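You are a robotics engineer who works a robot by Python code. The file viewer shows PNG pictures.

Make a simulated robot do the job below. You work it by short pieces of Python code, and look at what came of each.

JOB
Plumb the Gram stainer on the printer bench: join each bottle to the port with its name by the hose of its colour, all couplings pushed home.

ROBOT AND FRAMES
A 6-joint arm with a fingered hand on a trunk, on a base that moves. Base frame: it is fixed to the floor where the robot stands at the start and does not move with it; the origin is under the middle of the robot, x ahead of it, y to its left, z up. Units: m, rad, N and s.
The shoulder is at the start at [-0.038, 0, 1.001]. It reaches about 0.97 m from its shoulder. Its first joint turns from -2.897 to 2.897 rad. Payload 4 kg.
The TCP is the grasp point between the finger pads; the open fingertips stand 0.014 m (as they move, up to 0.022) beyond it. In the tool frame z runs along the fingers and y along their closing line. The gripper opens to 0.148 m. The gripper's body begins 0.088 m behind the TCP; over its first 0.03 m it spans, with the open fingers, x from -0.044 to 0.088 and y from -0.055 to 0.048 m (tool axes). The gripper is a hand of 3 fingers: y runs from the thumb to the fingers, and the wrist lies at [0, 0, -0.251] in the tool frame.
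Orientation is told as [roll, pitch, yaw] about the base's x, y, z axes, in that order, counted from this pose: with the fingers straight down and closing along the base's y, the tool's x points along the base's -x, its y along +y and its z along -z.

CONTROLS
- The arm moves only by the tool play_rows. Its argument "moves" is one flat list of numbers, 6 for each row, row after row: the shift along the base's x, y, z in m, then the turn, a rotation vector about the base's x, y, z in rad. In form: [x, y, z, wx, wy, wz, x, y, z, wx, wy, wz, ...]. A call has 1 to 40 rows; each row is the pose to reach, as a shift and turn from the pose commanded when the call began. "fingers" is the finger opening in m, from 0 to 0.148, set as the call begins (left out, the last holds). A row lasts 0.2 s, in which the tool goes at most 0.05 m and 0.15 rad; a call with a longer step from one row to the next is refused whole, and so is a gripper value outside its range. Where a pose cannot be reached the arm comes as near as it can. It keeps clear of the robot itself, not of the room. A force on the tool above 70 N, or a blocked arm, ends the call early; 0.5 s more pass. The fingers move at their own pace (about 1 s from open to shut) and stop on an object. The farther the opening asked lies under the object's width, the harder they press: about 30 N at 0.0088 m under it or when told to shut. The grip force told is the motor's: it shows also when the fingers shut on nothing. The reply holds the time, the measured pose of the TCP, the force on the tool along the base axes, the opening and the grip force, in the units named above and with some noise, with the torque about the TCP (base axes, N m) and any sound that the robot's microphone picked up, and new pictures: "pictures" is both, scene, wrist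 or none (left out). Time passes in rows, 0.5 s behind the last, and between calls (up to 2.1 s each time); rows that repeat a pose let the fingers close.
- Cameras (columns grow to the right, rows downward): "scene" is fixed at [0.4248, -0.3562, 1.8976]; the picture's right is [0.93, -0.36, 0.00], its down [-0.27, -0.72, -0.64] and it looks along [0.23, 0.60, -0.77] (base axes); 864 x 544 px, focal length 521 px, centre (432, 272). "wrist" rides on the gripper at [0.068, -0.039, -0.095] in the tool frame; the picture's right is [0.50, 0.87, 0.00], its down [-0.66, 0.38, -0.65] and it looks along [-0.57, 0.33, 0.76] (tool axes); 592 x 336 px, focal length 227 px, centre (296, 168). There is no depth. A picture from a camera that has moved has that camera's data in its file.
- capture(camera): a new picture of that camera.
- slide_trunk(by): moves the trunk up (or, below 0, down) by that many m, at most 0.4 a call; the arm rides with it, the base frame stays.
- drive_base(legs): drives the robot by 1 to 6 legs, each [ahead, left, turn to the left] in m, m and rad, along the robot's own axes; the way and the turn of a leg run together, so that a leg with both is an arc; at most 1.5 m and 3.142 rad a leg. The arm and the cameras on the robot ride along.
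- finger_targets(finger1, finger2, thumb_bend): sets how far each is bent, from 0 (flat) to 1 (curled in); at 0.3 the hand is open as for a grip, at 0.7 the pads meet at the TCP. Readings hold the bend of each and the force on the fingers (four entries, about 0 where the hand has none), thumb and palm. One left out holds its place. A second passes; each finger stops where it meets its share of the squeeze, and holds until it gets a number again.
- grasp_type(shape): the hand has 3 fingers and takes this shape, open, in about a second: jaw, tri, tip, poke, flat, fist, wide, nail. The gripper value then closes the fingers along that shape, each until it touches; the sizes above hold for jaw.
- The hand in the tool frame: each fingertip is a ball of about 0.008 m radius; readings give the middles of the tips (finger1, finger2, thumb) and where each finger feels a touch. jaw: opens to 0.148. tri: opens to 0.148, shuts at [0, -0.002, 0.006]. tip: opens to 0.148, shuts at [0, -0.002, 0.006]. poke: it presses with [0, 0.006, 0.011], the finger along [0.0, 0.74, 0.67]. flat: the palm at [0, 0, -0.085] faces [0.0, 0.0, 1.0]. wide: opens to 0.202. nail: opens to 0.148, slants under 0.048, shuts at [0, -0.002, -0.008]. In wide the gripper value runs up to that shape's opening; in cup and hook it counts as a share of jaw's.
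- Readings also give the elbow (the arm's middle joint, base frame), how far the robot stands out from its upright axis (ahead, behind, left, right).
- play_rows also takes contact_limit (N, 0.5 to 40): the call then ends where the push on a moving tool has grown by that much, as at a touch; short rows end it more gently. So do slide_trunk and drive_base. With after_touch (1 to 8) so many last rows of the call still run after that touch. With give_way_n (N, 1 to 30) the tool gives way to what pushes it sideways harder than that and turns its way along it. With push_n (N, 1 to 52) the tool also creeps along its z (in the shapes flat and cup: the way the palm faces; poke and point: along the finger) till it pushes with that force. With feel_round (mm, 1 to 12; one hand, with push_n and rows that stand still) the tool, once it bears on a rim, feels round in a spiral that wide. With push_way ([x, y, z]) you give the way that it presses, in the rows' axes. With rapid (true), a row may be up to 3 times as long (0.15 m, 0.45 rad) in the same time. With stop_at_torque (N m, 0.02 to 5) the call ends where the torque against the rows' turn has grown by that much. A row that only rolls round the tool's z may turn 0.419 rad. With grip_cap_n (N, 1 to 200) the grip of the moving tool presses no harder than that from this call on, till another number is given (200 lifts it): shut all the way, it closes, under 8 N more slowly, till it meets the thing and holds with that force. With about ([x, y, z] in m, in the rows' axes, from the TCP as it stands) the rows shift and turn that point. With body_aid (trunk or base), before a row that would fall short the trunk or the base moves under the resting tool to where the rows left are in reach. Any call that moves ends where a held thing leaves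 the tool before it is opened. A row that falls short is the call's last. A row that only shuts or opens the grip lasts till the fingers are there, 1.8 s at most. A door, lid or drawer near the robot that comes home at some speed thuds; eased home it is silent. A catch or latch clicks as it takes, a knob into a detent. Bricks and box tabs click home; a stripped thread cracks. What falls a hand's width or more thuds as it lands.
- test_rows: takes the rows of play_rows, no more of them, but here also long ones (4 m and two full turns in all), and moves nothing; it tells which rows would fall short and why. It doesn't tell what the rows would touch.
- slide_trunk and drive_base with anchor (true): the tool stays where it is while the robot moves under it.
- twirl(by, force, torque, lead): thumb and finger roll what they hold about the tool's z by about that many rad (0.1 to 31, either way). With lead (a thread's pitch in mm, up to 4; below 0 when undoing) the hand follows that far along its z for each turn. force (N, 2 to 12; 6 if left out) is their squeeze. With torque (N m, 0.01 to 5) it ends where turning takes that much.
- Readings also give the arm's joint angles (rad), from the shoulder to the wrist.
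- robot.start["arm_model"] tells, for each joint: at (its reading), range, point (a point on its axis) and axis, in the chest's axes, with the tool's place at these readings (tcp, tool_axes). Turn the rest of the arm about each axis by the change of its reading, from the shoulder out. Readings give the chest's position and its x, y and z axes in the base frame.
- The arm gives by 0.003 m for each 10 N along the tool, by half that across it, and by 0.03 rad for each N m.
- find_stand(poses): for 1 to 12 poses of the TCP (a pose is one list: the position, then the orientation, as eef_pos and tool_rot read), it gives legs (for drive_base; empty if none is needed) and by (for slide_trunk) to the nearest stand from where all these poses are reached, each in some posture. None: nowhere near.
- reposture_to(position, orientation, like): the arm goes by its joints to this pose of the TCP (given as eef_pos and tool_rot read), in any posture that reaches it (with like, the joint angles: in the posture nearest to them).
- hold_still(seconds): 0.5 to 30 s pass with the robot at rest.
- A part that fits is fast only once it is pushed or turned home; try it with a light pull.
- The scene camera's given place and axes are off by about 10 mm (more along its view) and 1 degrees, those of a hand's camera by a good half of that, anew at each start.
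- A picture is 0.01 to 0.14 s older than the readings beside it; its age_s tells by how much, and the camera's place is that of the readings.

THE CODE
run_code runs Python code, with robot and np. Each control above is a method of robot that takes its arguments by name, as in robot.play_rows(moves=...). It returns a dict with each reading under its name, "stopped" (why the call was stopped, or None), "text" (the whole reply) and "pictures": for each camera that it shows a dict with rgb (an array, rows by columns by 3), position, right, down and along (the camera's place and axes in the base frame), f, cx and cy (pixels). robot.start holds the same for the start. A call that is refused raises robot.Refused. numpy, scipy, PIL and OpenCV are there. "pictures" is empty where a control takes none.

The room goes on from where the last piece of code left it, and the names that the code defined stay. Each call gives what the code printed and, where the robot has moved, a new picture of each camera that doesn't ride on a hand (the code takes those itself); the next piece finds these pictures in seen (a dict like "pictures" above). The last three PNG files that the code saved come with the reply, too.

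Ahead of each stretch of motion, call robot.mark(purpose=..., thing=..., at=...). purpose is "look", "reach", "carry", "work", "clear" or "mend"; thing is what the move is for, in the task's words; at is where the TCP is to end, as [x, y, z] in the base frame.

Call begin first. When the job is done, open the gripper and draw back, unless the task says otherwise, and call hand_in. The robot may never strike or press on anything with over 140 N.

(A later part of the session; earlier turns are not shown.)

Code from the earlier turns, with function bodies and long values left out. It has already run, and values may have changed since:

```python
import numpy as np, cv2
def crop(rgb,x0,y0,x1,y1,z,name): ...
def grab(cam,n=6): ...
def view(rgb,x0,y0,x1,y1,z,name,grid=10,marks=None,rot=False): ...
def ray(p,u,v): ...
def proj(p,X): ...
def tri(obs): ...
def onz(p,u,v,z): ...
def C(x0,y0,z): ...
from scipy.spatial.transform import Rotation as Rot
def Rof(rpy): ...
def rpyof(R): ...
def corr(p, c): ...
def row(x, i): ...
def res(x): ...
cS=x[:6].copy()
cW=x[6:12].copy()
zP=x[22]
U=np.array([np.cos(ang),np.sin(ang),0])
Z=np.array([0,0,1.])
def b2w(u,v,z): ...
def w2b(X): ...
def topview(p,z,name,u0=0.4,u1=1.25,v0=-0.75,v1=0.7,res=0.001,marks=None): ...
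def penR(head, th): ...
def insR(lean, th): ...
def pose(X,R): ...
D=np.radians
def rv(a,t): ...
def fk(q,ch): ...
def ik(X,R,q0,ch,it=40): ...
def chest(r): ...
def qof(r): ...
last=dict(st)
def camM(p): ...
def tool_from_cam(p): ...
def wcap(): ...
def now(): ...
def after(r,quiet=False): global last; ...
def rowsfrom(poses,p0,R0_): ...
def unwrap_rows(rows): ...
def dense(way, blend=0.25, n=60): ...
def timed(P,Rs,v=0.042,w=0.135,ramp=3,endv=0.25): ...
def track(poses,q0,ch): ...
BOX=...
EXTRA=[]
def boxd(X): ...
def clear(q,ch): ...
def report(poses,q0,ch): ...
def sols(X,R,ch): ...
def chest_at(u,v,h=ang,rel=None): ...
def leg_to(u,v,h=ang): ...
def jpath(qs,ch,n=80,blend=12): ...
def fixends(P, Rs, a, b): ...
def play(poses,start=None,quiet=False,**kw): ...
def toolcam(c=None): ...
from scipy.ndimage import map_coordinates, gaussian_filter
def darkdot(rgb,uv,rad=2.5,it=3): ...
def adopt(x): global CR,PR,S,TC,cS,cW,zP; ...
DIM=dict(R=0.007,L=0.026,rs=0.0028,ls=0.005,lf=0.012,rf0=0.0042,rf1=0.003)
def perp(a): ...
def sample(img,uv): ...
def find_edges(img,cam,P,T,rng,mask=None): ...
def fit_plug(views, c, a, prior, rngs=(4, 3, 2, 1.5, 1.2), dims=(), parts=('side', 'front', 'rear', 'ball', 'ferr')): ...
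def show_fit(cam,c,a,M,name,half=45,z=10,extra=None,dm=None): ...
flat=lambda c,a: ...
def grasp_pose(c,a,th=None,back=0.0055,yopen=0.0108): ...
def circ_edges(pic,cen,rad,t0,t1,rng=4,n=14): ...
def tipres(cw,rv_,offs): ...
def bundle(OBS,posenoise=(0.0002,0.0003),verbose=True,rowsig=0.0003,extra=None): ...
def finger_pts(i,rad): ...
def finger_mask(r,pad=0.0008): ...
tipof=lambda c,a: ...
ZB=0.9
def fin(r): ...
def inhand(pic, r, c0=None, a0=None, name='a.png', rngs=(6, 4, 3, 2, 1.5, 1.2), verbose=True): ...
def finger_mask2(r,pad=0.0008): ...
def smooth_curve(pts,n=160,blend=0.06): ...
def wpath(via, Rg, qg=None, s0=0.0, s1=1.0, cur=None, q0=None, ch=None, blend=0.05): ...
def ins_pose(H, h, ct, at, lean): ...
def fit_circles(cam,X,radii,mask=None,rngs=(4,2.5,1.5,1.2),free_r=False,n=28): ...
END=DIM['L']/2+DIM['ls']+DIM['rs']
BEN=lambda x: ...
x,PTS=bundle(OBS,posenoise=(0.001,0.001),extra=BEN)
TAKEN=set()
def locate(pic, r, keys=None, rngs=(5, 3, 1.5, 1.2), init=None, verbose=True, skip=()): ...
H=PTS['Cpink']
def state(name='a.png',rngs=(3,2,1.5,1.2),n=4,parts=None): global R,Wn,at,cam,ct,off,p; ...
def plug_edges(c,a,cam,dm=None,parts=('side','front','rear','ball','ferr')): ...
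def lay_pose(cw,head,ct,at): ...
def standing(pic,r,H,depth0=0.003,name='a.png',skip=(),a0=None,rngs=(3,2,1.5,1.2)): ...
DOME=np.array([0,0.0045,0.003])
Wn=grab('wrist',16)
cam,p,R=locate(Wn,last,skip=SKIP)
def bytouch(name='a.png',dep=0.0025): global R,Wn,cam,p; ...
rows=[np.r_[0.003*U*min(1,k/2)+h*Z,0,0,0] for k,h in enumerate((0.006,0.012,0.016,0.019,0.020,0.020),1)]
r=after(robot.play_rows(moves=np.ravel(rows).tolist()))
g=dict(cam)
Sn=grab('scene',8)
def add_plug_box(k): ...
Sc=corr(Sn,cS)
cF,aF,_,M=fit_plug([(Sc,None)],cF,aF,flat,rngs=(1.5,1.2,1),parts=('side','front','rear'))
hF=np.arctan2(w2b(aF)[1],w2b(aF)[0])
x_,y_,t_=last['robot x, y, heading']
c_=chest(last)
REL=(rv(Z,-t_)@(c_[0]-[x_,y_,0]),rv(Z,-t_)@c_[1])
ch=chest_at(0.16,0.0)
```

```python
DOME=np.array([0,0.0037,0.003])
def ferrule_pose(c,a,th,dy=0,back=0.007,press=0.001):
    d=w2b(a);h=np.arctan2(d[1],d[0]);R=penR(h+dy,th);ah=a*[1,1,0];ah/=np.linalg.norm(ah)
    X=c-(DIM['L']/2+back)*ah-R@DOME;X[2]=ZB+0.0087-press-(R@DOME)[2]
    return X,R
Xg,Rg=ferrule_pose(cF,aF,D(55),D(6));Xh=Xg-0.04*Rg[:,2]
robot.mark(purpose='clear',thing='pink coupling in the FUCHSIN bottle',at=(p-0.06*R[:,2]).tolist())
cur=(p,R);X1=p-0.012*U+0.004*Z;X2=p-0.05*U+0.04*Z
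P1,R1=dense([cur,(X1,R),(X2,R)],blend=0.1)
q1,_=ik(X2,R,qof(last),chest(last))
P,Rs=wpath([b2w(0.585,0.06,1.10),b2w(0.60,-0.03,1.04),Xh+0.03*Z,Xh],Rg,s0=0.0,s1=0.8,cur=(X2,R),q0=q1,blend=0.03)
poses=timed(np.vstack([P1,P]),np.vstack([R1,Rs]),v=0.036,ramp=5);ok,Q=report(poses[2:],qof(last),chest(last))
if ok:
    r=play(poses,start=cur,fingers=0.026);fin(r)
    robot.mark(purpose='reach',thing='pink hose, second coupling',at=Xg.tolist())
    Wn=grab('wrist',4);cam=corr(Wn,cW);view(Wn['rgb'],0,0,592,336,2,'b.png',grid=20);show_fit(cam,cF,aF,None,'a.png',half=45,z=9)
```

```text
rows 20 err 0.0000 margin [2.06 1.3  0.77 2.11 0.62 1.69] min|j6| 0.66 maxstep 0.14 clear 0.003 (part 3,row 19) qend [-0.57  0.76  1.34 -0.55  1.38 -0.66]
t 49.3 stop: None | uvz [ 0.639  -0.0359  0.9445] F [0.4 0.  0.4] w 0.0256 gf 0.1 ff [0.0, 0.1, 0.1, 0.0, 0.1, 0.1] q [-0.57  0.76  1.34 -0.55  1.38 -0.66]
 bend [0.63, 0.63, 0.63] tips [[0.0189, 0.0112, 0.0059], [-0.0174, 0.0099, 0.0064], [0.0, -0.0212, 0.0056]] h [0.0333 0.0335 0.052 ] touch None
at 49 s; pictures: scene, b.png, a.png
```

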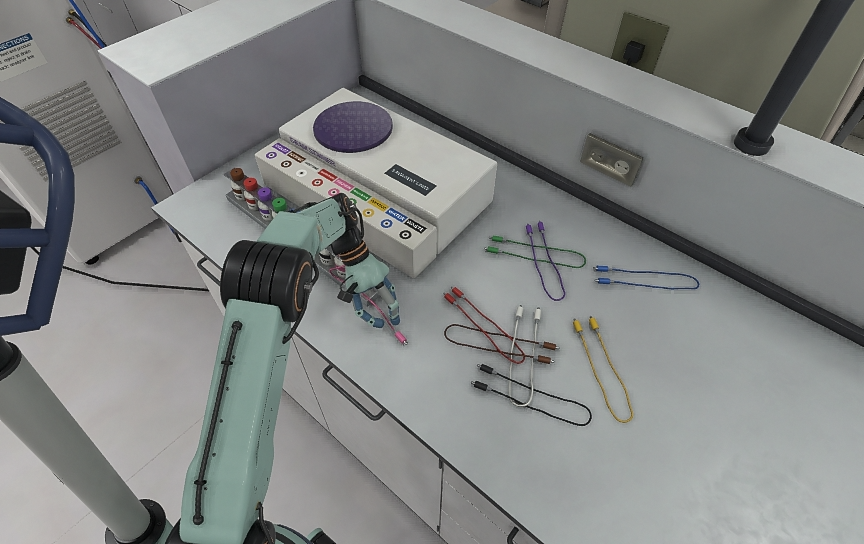

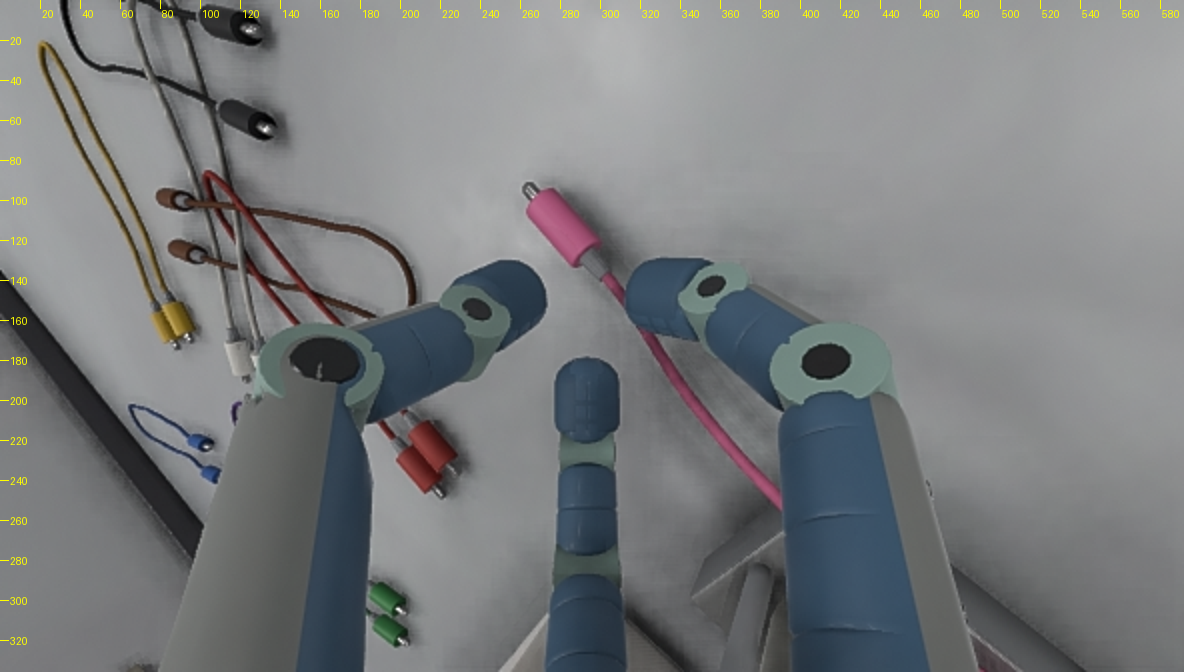

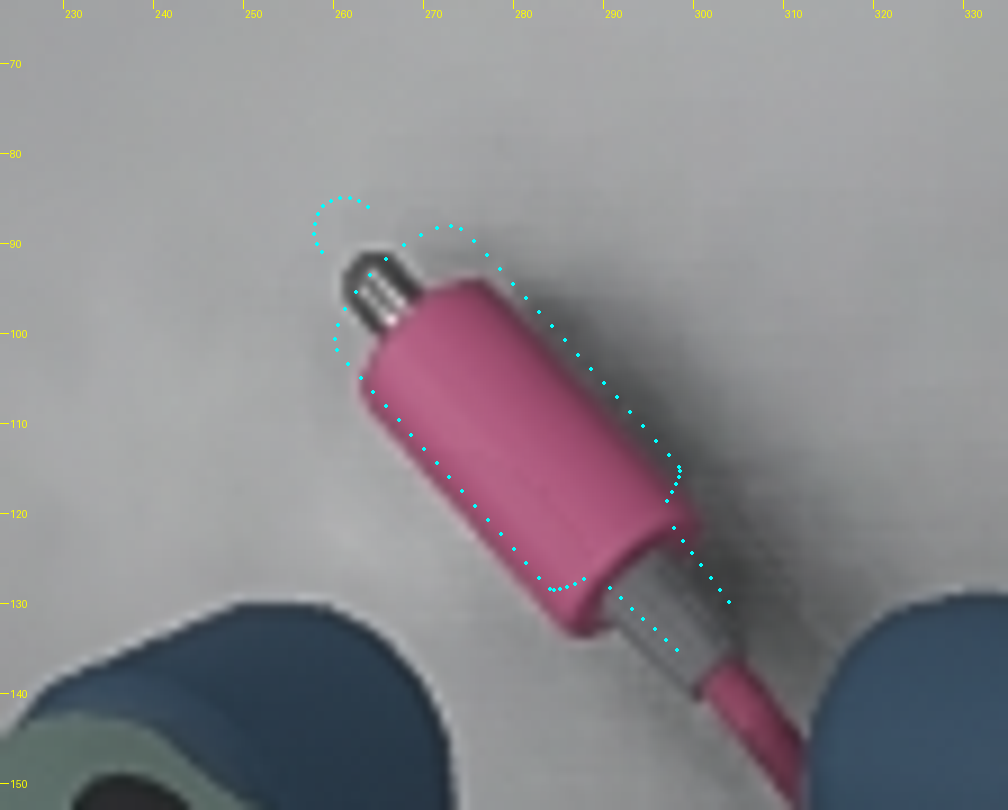

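```python
def gradimg(rgb,sig=0.7):
    f=rgb.astype(float);Y=f.mean(-1,keepdims=True);f=np.concatenate([Y,2*(f-Y)],-1)
    return np.stack([gaussian_filter(f[...,k],sig,order=(0,1)) for k in range(4)],-1),np.stack([gaussian_filter(f[...,k],sig,order=(1,0)) for k in range(4)],-1)
def edge_score(G,cam,P,T,mask=None,sat=10):
    # P,T: (...,n,3)
    uv=proj(cam,P);t=proj(cam,P+1e-4*T)-uv;t/=np.linalg.norm(t,axis=-1,keepdims=True);Hh,Wd=G[0].shape[:2]
    iu=np.clip(uv[...,0].astype(int),0,Wd-1);iv=np.clip(uv[...,1].astype(int),0,Hh-1)
    gx=G[0][iv,iu];gy=G[1][iv,iu]
    gn=np.linalg.norm(-t[...,1:2]*gx+t[...,0:1]*gy,axis=-1);gt=np.linalg.norm(t[...,0:1]*gx+t[...,1:2]*gy,axis=-1)
    s=np.tanh(np.clip(gn-gt,0,None)/sat)
    if mask is not None: s=np.where(mask[iv,iu],0.25,s)
    return s.sum(-1)
ALLP=('side','front','rear','ball')
def find_flat(cam,c0,a0,mask=None,span=0.008,step=0.0007,dh=(-15,15,3),parts=ALLP,rngs=(2,1.5,1.2),name='a.png',z=None):
    G=gradimg(cam['rgb']);g=np.arange(-span,span+1e-9,step);O=np.stack(np.meshgrid(g,g),-1).reshape(-1,2);O=np.c_[O,np.zeros(len(O))];best=None
    for h in np.radians(np.arange(dh[0],dh[1]+.1,dh[2])):
        a=rv(Z,h)@a0;P,T,_=plug_edges(c0,a,cam,parts=parts);s=edge_score(G,cam,P[None]+O[:,None],T[None],mask);i=s.argmax()
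        if best is None or s[i]>best[0]: best=(s[i],c0+O[i],a,len(P))
    zz=zP if z is None else z
    c,a,_,M=fit_plug([(cam,mask)],best[1],best[2],lambda c,a:[(c[2]-zz)/0.0003,a[2]/0.015],rngs=rngs,parts=parts)
    d=w2b(a);print('flat: uvz',w2b(c),'head %.1f'%np.degrees(np.arctan2(d[1],d[0])),'tilt %.2f'%a[2],'score %.0f/%d'%(best[0],best[3]))
    if name: show_fit(cam,c,a,M[0],name,half=45 if cam['f']<300 else 18,z=7 if cam['f']<300 else 16)
    return c,a
c,a=find_flat(cam,cF,aF,finger_mask2(last))
Xg,Rg=ferrule_pose(c,a,D(55),D(4));cur=now();print(w2b(Xg))
tz=lambda R,y:(R@np.array([0,y,0.003]))[2]
touch_h=(-tz(Rg,0.0118)+tz(Rg,DOME[1]))+0.001;print('open tips touch',touch_h,'above grasp pose')
poses=timed(*dense([cur,(Xg+(touch_h+0.012)*Z-0.004*a,Rg),(Xg+(touch_h+0.003)*Z,Rg)]),v=0.02)
ok,_=report(poses+[(Xg,Rg)],qof(last),chest(last))
r=play(poses,start=cur);fin(r)
Wn=grab('wrist',4);cam=corr(Wn,cW);c,a=find_flat(cam,c,a,finger_mask2(last),span=0.004,name='b.png');p,R=now();Xg2,Rg2=ferrule_pose(c,a,D(55),D(4));print('to go',w2b(Xg2-p),Rot.from_matrix(Rg2@R.T).as_rotvec())
```

```text
flat: uvz [ 0.6345 -0.0739  0.9068] head -101.2 tilt -0.01 score 65/67
[ 0.6381 -0.0561  0.9123]
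open tips touch 0.005645969134443473 above grasp pose
rows 5 err 0.0000 margin [2.3  1.27 1.19 2.31 0.63 2.34] min|j6| 1.32 maxstep 0.02 clear 0.000 (part 3,row 4) qend [-0.53  0.79  1.37 -0.55  1.32 -0.63]
t 50.5 stop: None | uvz [ 0.6376 -0.0581  0.9232] F [-0.7  0.7 -1. ] w 0.0256 gf 0.0 ff [0.0, 0.0, 0.1, 0.1, 0.0, 0.0] q [-0.53  0.77  1.39 -0.55  1.33 -0.63]
 bend [0.63, 0.63, 0.63] tips [[0.0189, 0.0112, 0.0059], [-0.0174, 0.0099, 0.0064], [0.0, -0.0212, 0.0056]] h [0.0119 0.0123 0.0308] touch None
flat: uvz [ 0.6349 -0.0757  0.907 ] head -101.4 tilt -0.01 score 58/67
to go [ 0.001   0.0002 -0.0109] [ 0.0003  0.0012 -0.0035]
at 51 s; pictures: scene, a.png, b.png
```

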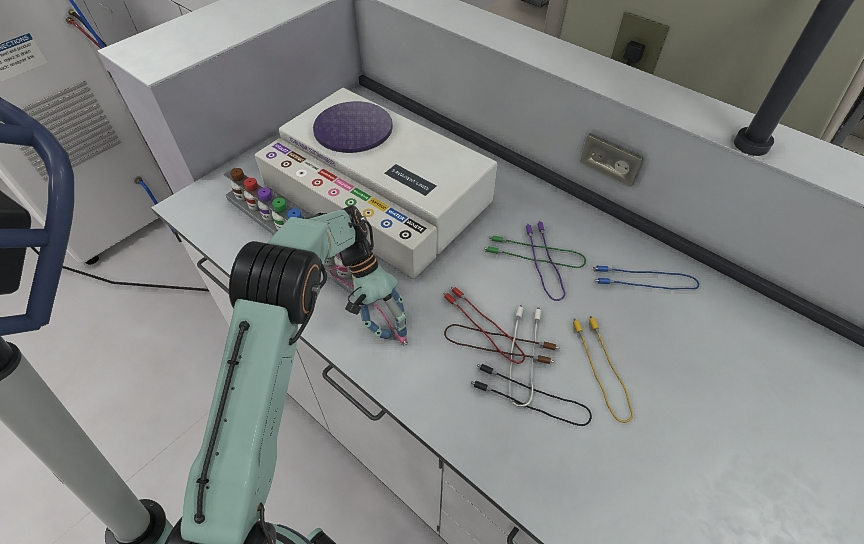

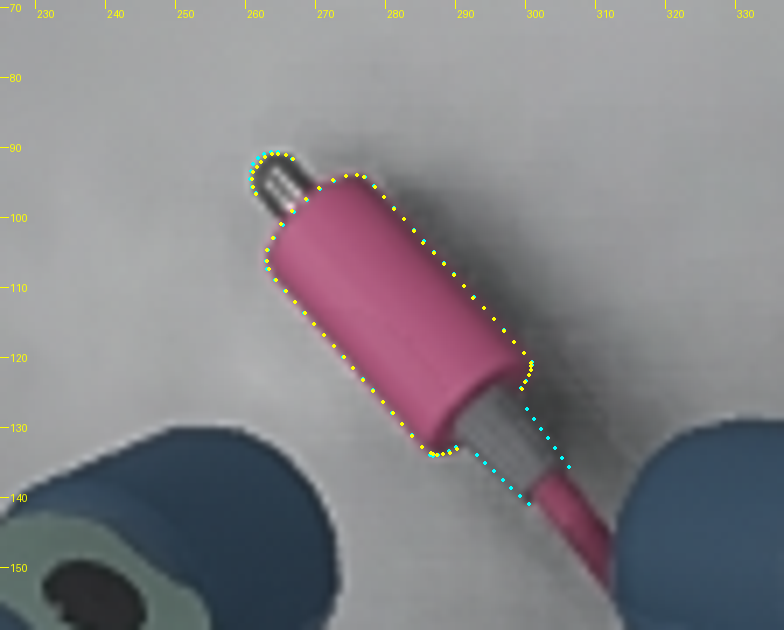

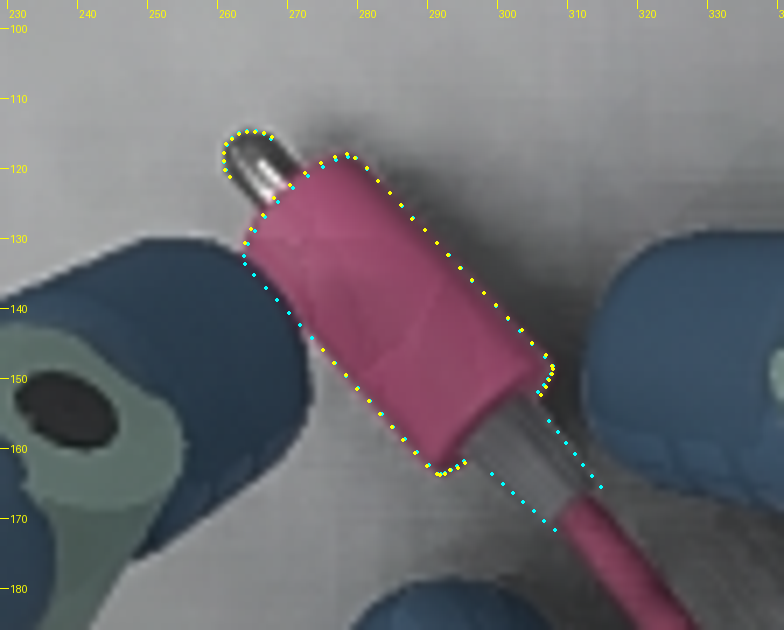

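```python
d=Xg2-p
r=after(robot.play_rows(moves=np.ravel([np.r_[d*[1,1,0.45],0,0,0],np.r_[d*[1,1,0.8],0,0,0],np.r_[d,0,0,0]]).tolist()));fin(r)
r=after(robot.finger_targets(finger1=0.72,finger2=0.72));fin(r)
def inhand2(pic,r,c0,a0,name='a.png',search=True,parts=ALLP,xs=0.05,verbose=True):
    cam=toolcam();cam['rgb']=pic['rgb'];T=np.array(r['fingertips']);mid=(T[0]+T[1])/2;ax=np.array([1.,0,0]);mk=finger_mask2(r)
    if search:
        G=gradimg(cam['rgb']);best=None;s0=(c0-mid)@a0
        for da in np.radians(np.arange(-15,15.1,1.5)):
            a=rv(ax,da)@a0;e=np.cross(a,ax);P,Tn,_=plug_edges(mid+s0*a,a,cam,parts=parts)
            O=np.array([s*a+t*e for s in np.arange(-0.004,0.0041,0.0007) for t in np.arange(-0.003,0.0031,0.0007)])
            s=edge_score(G,cam,P[None]+O[:,None],Tn[None],mk);i=s.argmax()
            if best is None or s[i]>best[0]: best=(s[i],mid+s0*a+O[i],a)
        c0,a0=best[1:]
    def prior(c,a):
        m=c+((mid-c)@a)*a
        return [((m-mid)@ax)/0.0006,(a@ax)/xs,((m-mid)@np.cross(a,ax))/0.002]
    c,a,dm,M=fit_plug([(cam,mk)],c0,a0,prior,rngs=(2.5,2,1.5,1.2),parts=parts)
    if verbose: print('in hand c',c,'a',a,'angle %.1f'%np.degrees(np.arctan2(-a[1],a[2])),'rear ahead of tips %.4f'%((c-mid)@a-DIM['L']/2),'axis off',(c+((mid-c)@a)*a-mid),'edges',M[0][2].sum().round(1),'end',c+END*a)
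    if name: show_fit(cam,c,a,M[0],name,half=45,z=8,extra=T)
    return c,a
Wn=grab('wrist',4);p,R=now();ct,at=inhand2(Wn,r,R.T@(c-p),R.T@a)
```

```text
t 51.6 stop: None | uvz [ 0.6381 -0.0557  0.915 ] F [-0.2  3.8 13.5] w 0.0261 gf 0.1 ff [7.1, 6.8, 0.0, 0.0, 0.0, 0.0] q [-0.53  0.78  1.38 -0.55  1.32 -0.63]
   > touch: [[0.014, 0.0086, 0.0147], [-0.0141, 0.009, 0.0146], -]
 bend [0.65, 0.65, 0.63] tips [[0.0183, 0.0068, 0.004], [-0.0186, 0.0071, 0.0047], [0.0, -0.0212, 0.0056]] h [0.0078 0.0071 0.0225] touch [[0.014, 0.0086, 0.0147], [-0.0141, 0.009, 0.0146], None]
t 52.5 stop: None | uvz [ 0.6382 -0.056   0.9156] F [-0.1  2.6 14.1] w 0.0101 gf 19.2 ff [19.6, 19.8, 0.0, 0.1, 0.0, 0.1] q [-0.53  0.78  1.38 -0.56  1.32 -0.63]
   > touch: [[0.0041, 0.004, 0.0113], [-0.0037, 0.0041, 0.0117], -]
 bend [0.69, 0.69, 0.63] tips [[0.0079, 0.0024, 0.0067], [-0.0084, 0.0038, 0.0075], [0.0, -0.0212, 0.0056]] h [0.0087 0.0073 0.0232] touch [[0.0041, 0.004, 0.0113], [-0.0037, 0.0041, 0.0117], None]
in hand c [-0.0002 -0.0127  0.02  ] a [ 0.0177 -0.7816  0.6236] angle 51.4 rear ahead of tips 0.0079 axis off [-0.0003  0.0001  0.0001] edges 43.0 end [ 0.0002 -0.0299  0.0337]
at 53 s; pictures: scene, a.png
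```

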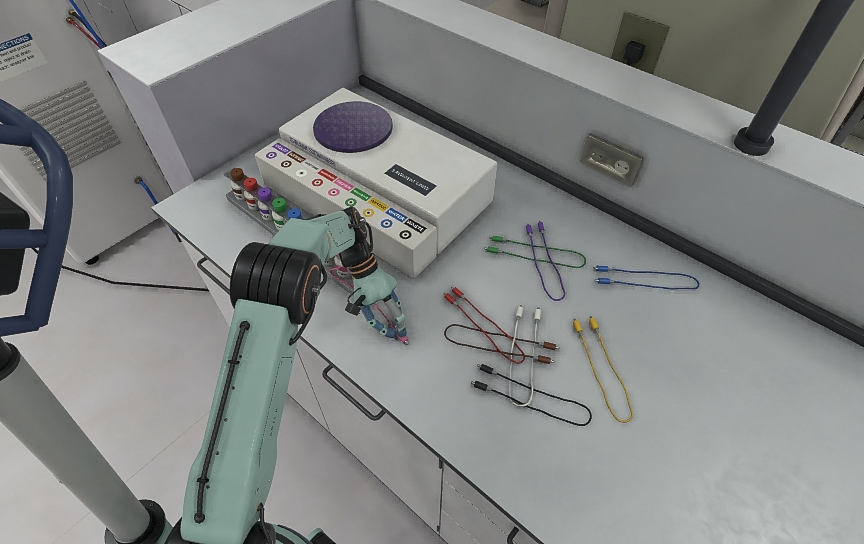

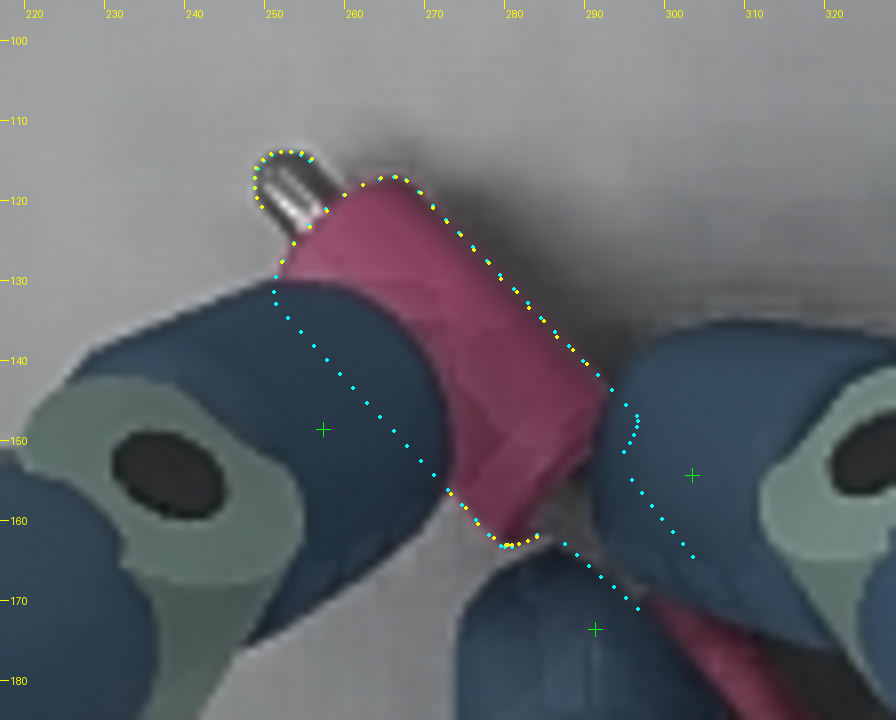

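```python
H=PTS['Ppink'];SKIP=()
Xi,Ri=ins_pose(H,0.022,ct,at,D(183))
robot.mark(purpose='carry',thing='pink hose, second coupling to the FUCHSIN port',at=Xi.tolist())
cur=now();Xm=b2w(0.70,-0.01,1.14)
P1,R1=dense([cur,(cur[0]+0.04*Z,cur[1])]);q1,_=ik(cur[0]+0.04*Z,cur[1],qof(last),chest(last))
P,Rs=wpath([b2w(0.64,-0.06,1.06),Xm],Ri,s0=0.3,s1=1.0,cur=(cur[0]+0.04*Z,cur[1]),q0=q1,blend=0.03)
poses=timed(np.vstack([P1,P]),np.vstack([R1,Rs]),v=0.036,ramp=5);ok,Q=report(poses[1:],qof(last),chest(last));print(Q[::2])
print(sols(Xi,Ri,chest_at(0.16,0.0)),[clear(q,chest_at(0.16,0.0)) for q in sols(Xi-0.025*Z,Ri,chest_at(0.16,0.0))])
```

```text
rows 21 err 0.0000 margin [2.24 1.3  0.58 1.44 0.62 1.36] min|j6| 0.42 maxstep 0.16 clear 0.009 (part 3,row 0) qend [-0.52  0.11  1.98 -1.42  0.42  1.64]
[[-0.5327  0.7573  1.3654 -0.5499  1.3536 -0.6461]
 [-0.5366  0.6584  1.3876 -0.5455  1.3834 -0.6623]
 [-0.5577  0.5219  1.4787 -0.5992  1.3239 -0.5211]
 [-0.5893  0.4268  1.6011 -0.7086  1.203  -0.2338]
 [-0.6104  0.3465  1.7109 -0.8221  1.0775  0.0644]
 [-0.6184  0.2778  1.8061 -0.938   0.9493  0.3689]
 [-0.6123  0.2196  1.8845 -1.0553  0.8197  0.677 ]
 [-0.5931  0.1717  1.9439 -1.1734  0.6892  0.9871]
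 [-0.563   0.1344  1.9815 -1.2919  0.5582  1.2984]
 [-0.5358  0.1148  1.9902 -1.3804  0.4603  1.5311]
 [-0.5231  0.1093  1.9841 -1.421   0.4155  1.6375]]
[array([-0.5498,  0.4149,  1.6974,  1.6835, -0.4335, -1.451 ]), array([-0.5497,  0.4148,  1.6979, -1.4588,  0.4334,  1.6914])] [(np.float64(0.060473062040208546), 4), (np.float64(0.06047164619117764), 4)]
at 53 s; pictures: none, as the robot has not moved
```

```python
r=play(poses,start=cur);fin(r)
Wn=grab('wrist',4);ct,at=inhand2(Wn,r,ct,at,name='b.png')
r=after(robot.drive_base(legs=[leg_to(0.16,0.0)]))
Xi,Ri=ins_pose(H,0.018,ct,at,D(183));cur=now()
poses=timed(*dense([cur,(Xi+0.035*Z-0.01*U,Ri),(Xi,Ri)]),v=0.03);ok,Q=report(poses,qof(last),chest(last))
if ok:
    r=play(poses,start=cur);fin(r)
    Wn=grab('wrist',6);cam,p,R=locate(Wn,r);ct,at=inhand2(Wn,r,ct,at);off=p+R@(ct+END*at)-H;print('end-H',(w2b(off)*1e3).round(2),'axis',w2b(R@at).round(3))
    view(Wn['rgb'],0,0,592,336,2.2,'c.png',grid=20,marks=cam['marks'][::3])
```

```text
t 57.3 stop: None | uvz [ 0.6998 -0.0098  1.1339] F [-0.4  0.5 -0.8] w 0.0159 gf 12.1 ff [11.7, 12.0, 0.0, 0.0, 0.0, 0.0] q [-0.52  0.11  2.   -1.44  0.41  1.66]
   > touch: [[0.0027, 0.009, 0.0103], [-0.003, 0.0097, 0.0106], -]
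 bend [0.67, 0.67, 0.63] tips [[0.0082, 0.009, 0.0092], [-0.0072, 0.0086, 0.0087], [0.0, -0.0212, 0.0056]] h [0.235  0.2352 0.2138] touch [[0.0027, 0.009, 0.0103], [-0.003, 0.0097, 0.0106], None]
in hand c [-0.0006 -0.0051  0.023 ] a [-0.0301 -0.7264  0.6866] angle 46.6 rear ahead of tips 0.0072 axis off [-0.0005  0.0005  0.0005] edges 48.4 end [-0.0012 -0.0211  0.0381]
t 59.7 stop: None | uvz [0.6975 0.2128 1.1343] F [ 0.7 -0.  -0.2] w 0.0159 gf 11.6 ff [11.7, 11.7, 0.0, 0.0, 0.0, 0.0] q [-0.52  0.11  2.   -1.44  0.41  1.66]
   > touch: [[0.0024, 0.0082, 0.0103], [-0.0024, 0.009, 0.0099], -]
rows 7 err 0.0000 margin [2.31 1.6  0.59 1.44 1.55 1.35] min|j6| 0.41 maxstep 0.11 clear 0.091 (part 4,row 6) qend [-0.54  0.42  1.66 -1.19  0.43  1.49]
t 61.8 stop: None | uvz [0.7743 0.2735 1.0732] F [ 0.3 -0.3  0.6] w 0.0163 gf 12.0 ff [11.5, 11.8, 0.0, 0.0, 0.1, 0.1] q [-0.54  0.42  1.66 -1.19  0.43  1.49]
   > touch: [[0.0033, 0.0089, 0.0097], [-0.0027, 0.0085, 0.0099], -]
 bend [0.67, 0.67, 0.63] tips [[0.0082, 0.009, 0.0092], [-0.0072, 0.0086, 0.0087], [0.0, -0.0212, 0.0056]] h [0.1737 0.1733 0.1539] touch [[0.0033, 0.0089, 0.0097], [-0.0027, 0.0085, 0.0099], None]
locate: shift [ 0.9  0.6 -0.5] rot [-2.1 -0.4 -1.4] edges 192 med err 0.19
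in hand c [-0.0009 -0.0046  0.0239] a [-0.0426 -0.6817  0.7304] angle 43.0 rear ahead of tips 0.0076 axis off [-0.0006  0.0003  0.0003] edges 51.3 end [-0.0018 -0.0196  0.0399]
end-H [ 4.57 -2.65 17.24] axis [ 0.065 -0.014 -0.998]
at 62 s; pictures: scene, b.png, a.png, c.png
```

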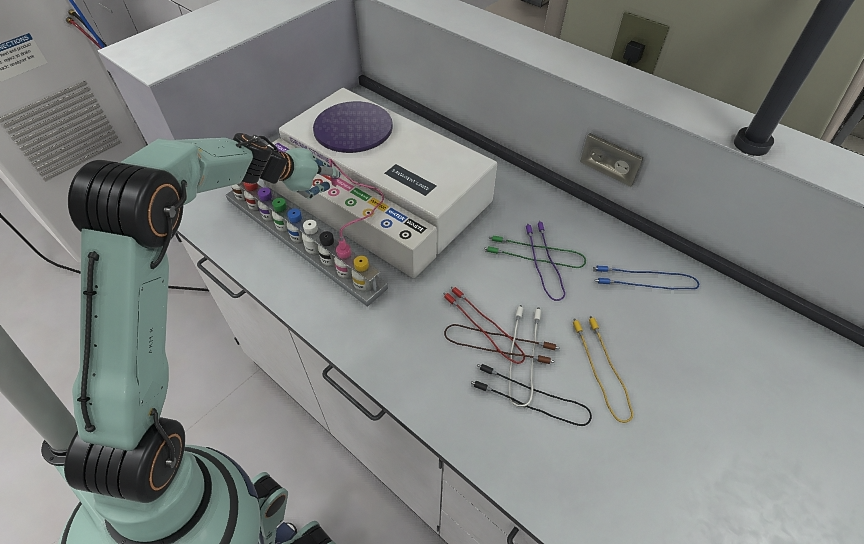

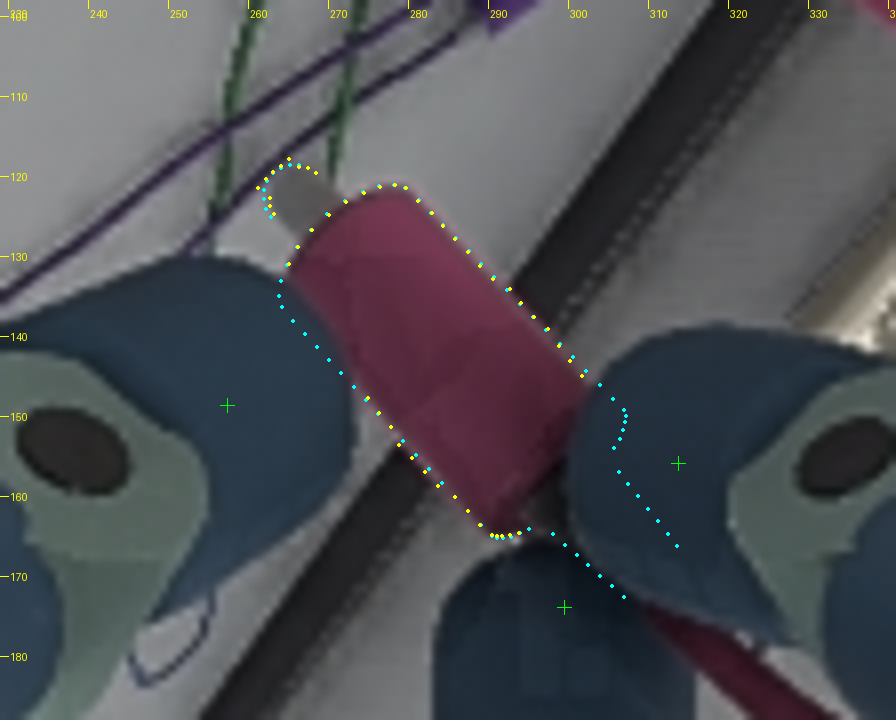

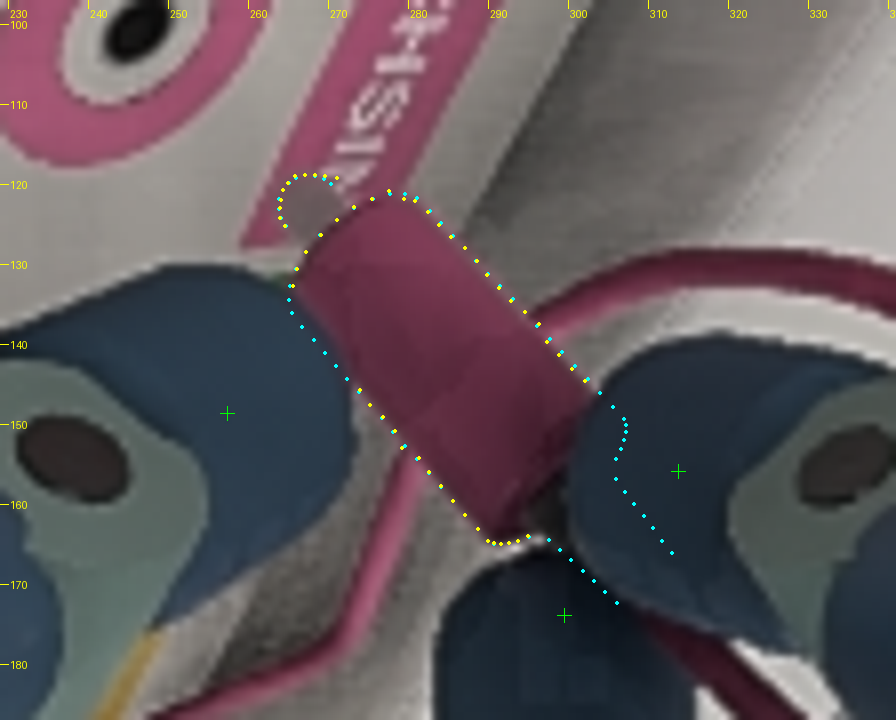

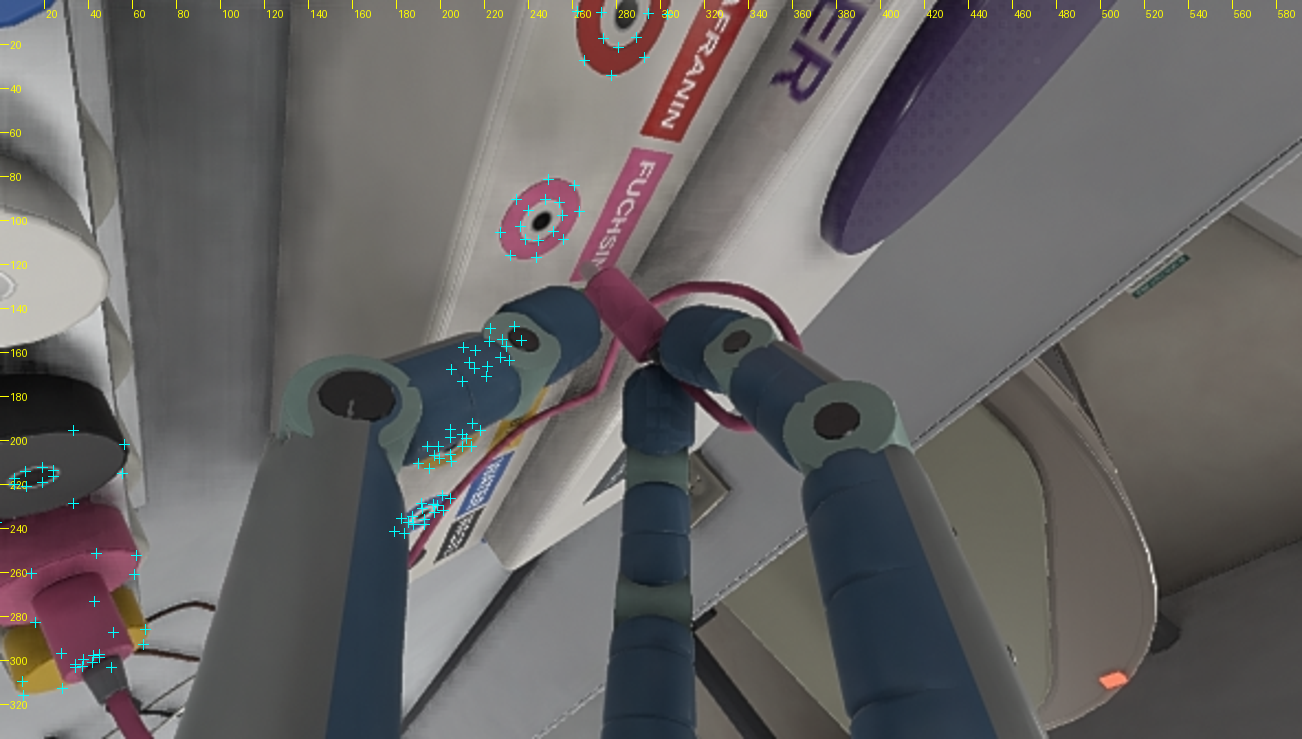

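```python
def look(name='a.png',search=False,parts=ALLP,n=5):
    global ct,at,cam,p,R,off,Wn
    Wn=grab('wrist',n);cam,p,R=locate(Wn,last,skip=SKIP);ct,at=inhand2(Wn,last,ct,at,name=None,search=search,parts=parts);off=p+R@(ct+END*at)-H
    print('end-H',(w2b(off)*1e3).round(2),'axis',w2b(R@at).round(3))
    if name:
        g=dict(cam);g['rgb']=(255*(Wn['rgb']/255.)**0.7).astype(np.uint8);show_fit(g,p+R@ct,R@at,None,name,half=40,z=9,extra=[H])
def aim(h,lean=None):
    # pose that sets the coupling upright with its end h over H, turning as little as possible
    aw=R@at;w=np.cross(aw,-Z);R2=Rot.from_rotvec(w).as_matrix()@R
    return H+h*Z-R2@(ct+END*at),R2
robot.mark(purpose='work',thing='pink coupling into the FUCHSIN port',at=aim(-0.0095)[0].tolist())
X2,R2=aim(0.003)
poses=timed(*dense([(p,R),(X2+0.005*Z,R2),(X2,R2)]),v=0.012,ramp=2,endv=0.5)
r=play(poses,start=(p,R));look()
```

```text
t 62.7 stop: None | uvz [0.7723 0.2776 1.0596] F [-0.1 -0.5 -0.6] w 0.0163 gf 12.1 ff [11.6, 11.7, 0.0, 0.0, 0.0, 0.0] q [-0.53  0.44  1.62 -1.    0.43  1.32]
   > touch: [[0.0027, 0.0093, 0.0098], [-0.0032, 0.0102, 0.0104], -]
locate: shift [ 1.  -0.9 -0.2] rot [-2.5  0.2 -3.3] edges 301 med err 0.19
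in hand c [-0.0007 -0.0047  0.0234] a [-0.0338 -0.7097  0.7036] angle 45.2 rear ahead of tips 0.0073 axis off [-0.0005  0.0006  0.0005] edges 47.7 end [-0.0014 -0.0203  0.0389]
end-H [-1.43  0.85  3.34] axis [-0.041  0.006 -0.999]
at 63 s; pictures: scene, a.png
```

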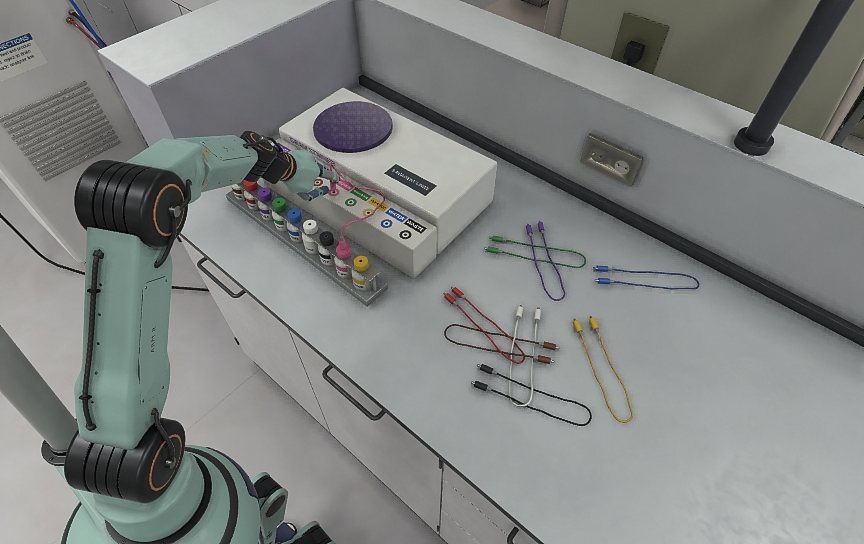

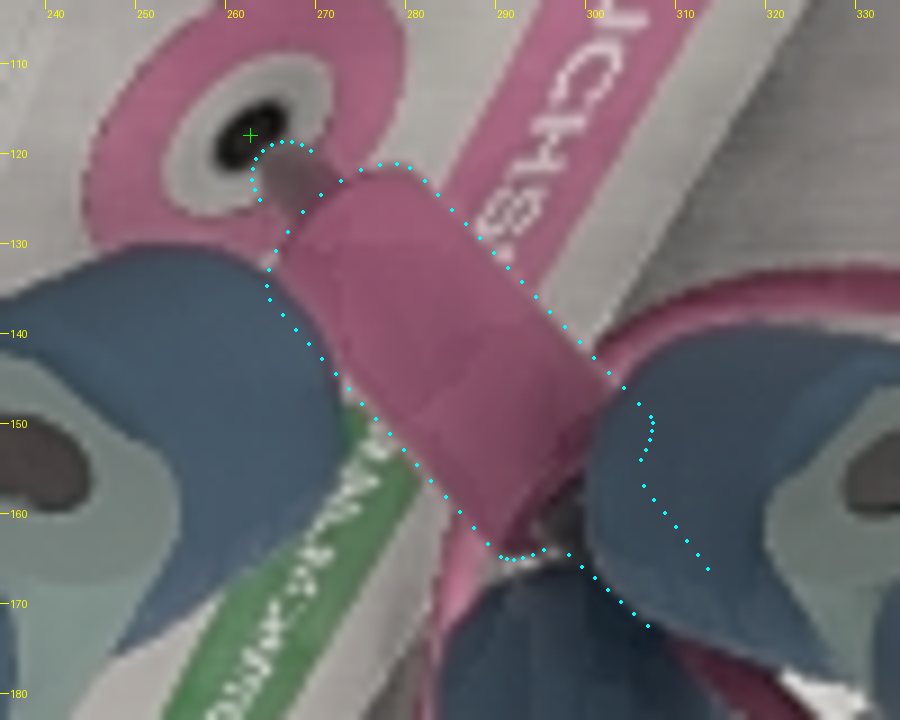

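```python
d=b2w(0.0012,-0.0007,0)
rows=[np.r_[d-h*Z,0,0,0] for h in (0.001,0.004,0.007,0.010,0.012)]
r=after(robot.play_rows(moves=np.ravel(rows).tolist()));fin(r)
def look_in(name='a.png',dep0=(0.001,0.0025,0.005,0.0095)):
    # coupling with its tip in the socket and its ferrule in the pinch
    global Wn,cam,p,R
    Wn=grab('wrist',5);cam,p,R=locate(Wn,last,skip=SKIP);mk=finger_mask2(last);T=np.array(last['fingertips']);pin=p+R@((T[0]+T[1])/2);xw=R[:,0]
    a0=H-0.002*Z-pin;a0/=np.linalg.norm(a0);best=None;parts=('side','front','rear')
    def prior(c,a):
        m=c+a*(H[2]-0.002-c[2])/a[2];m2=c+((pin-c)@a)*a-pin
        return np.r_[(m-H)[:2]/0.0008,(m2@xw)/0.0007,(m2@np.cross(a,xw))/0.002]
    for d0 in dep0:
        c,a,dm,M=fit_plug([(cam,mk)],H+(d0-END)*a0,a0,prior,rngs=(2.5,1.5,1.2),parts=parts)
        P,T_,Lb=plug_edges(c,a,cam,parts=parts);e=((proj(cam,P)-M[0][0])*M[0][1]).sum(1);sc=(M[0][2]*np.exp(-(e/0.5)**2)).sum()
        if best is None or sc>best[0]: best=(sc,c,a,M)
    sc,c,a,M=best
    print('in socket: end-H',(w2b(c+END*a-H)*1e3).round(2),'axis',w2b(a).round(3),'by tips',w2b(a0).round(3),'tips height %.4f'%(pin-H)[2],'score %.1f'%sc)
    if name:
        g=dict(cam);g['rgb']=(255*(Wn['rgb']/255.)**0.7).astype(np.uint8);show_fit(g,c,a,None,name,half=40,z=9,extra=[H])
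    return c,a
c,a=look_in()
```

```text
t 64.0 stop: None | uvz [0.7726 0.2767 1.0527] F [ 0.8 -0.4  6.8] w 0.0193 gf 13.4 ff [13.4, 12.9, 0.0, 0.0, 0.1, 0.1] q [-0.52  0.46  1.63 -1.06  0.42  1.38]
   > touch: [[0.0035, 0.0129, 0.0103], [-0.0028, 0.0127, 0.0097], -]
 bend [0.66, 0.66, 0.63] tips [[0.0081, 0.0124, 0.0089], [-0.0082, 0.0121, 0.0087], [0.0, -0.0212, 0.0056]] h [0.1551 0.1543 0.1341] touch [[0.0035, 0.0129, 0.0103], [-0.0028, 0.0127, 0.0097], None]
locate: shift [ 1.3 -1.2 -1.4] rot [ 0.8 -0.4 -3.6] edges 322 med err 0.20
in socket: end-H [ 0.18 -0.08 -2.  ] axis [-0.066  0.017 -0.998] by tips [-0.063  0.016 -0.998] tips height 0.0395 score 31.6
at 64 s; pictures: scene, a.png
```

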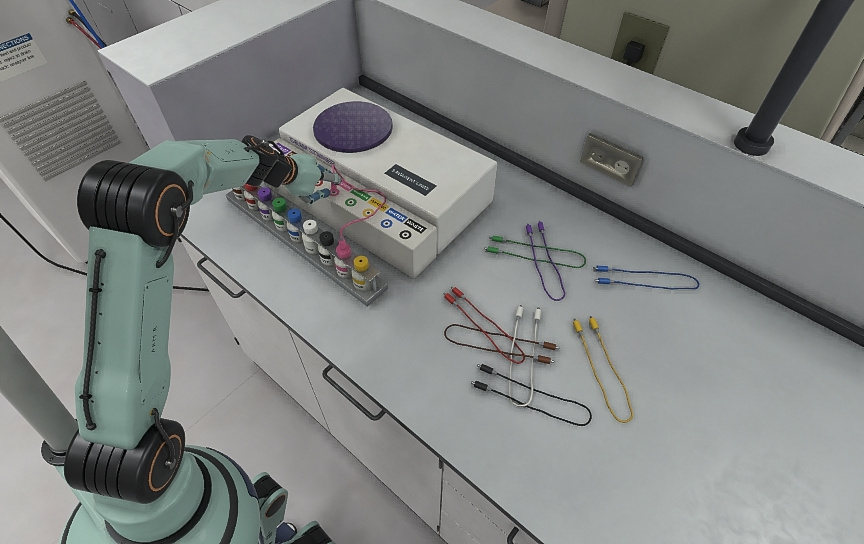

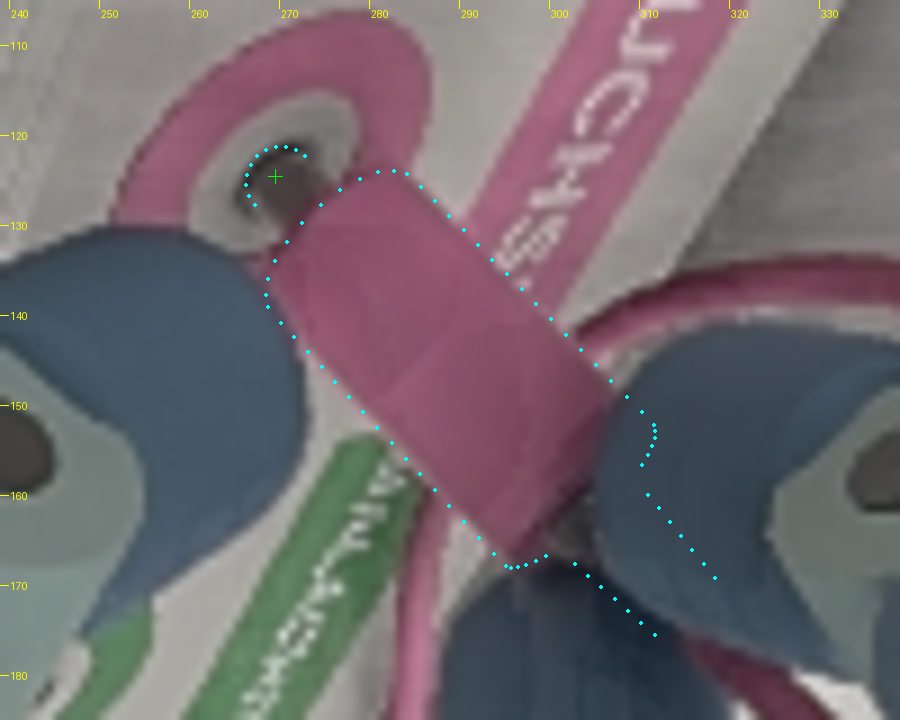

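```python
T=np.array(last['fingertips']);mid=(T[0]+T[1])/2;pin=p+R@mid
xw=R[:,0]*[1,1,0];xw/=np.linalg.norm(xw)
th0=np.arccos(-R[2,2]);print(np.degrees(th0))
poses=[]
for s in (0.15,0.4,0.65,0.88,1.0):
    th=th0+s*(D(15)-th0);Rs_=rv(xw,th0-th)@R
    if s==1.0: print(np.degrees(np.arccos(-Rs_[2,2])))
    m=mid.copy();m[1]=0.0088+(mid[1]-0.0088)*np.sin(th)/np.sin(th0)
    tgt=pin+min(1,2*s)*(H-pin)*[1,1,0]
    poses.append((tgt-Rs_@m,Rs_))
report(poses,qof(last),chest(last));print(w2b(poses[-1][0]-p))
```

```text
43.34983435199446
15.073852509451408
rows 5 err 0.0000 margin [2.35 1.4  1.   2.07 0.95 1.89] min|j6| 0.47 maxstep 0.30 clear 0.084 (part 4,row 0) qend [-0.45  0.66  1.05 -0.16  1.06  0.5 ]
[0.0003 0.0007 0.0079]
at 64 s; pictures: none, as the robot has not moved
```

```python
r=play(poses,start=(p,R));fin(r);c,a=look_in()
```

```text
t 65.5 stop: None | uvz [0.7737 0.277  1.0585] F [ 0.8 -0.1  6.2] w 0.0194 gf 11.7 ff [11.8, 11.6, 0.0, 0.0, 0.0, 0.1] q [-0.45  0.65  1.05 -0.16  1.06  0.51]
   > touch: [[0.0024, 0.0119, 0.0098], [-0.0034, 0.0146, 0.0099], -]
 bend [0.66, 0.66, 0.63] tips [[0.0081, 0.0124, 0.0089], [-0.0082, 0.0121, 0.0087], [0.0, -0.0212, 0.0056]] h [0.1534 0.1529 0.1477] touch [[0.0024, 0.0119, 0.0098], [-0.0034, 0.0146, 0.0099], None]
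locate: shift [ 0.5 -0.3  0.7] rot [ 1.2  0.7 -1.8] edges 329 med err 0.18
in socket: end-H [ 0.11 -0.19 -2.67] axis [-0.083 -0.016 -0.996] by tips [-0.046 -0.009 -0.999] tips height 0.0400 score 34.7
at 65 s; pictures: scene, a.png
```

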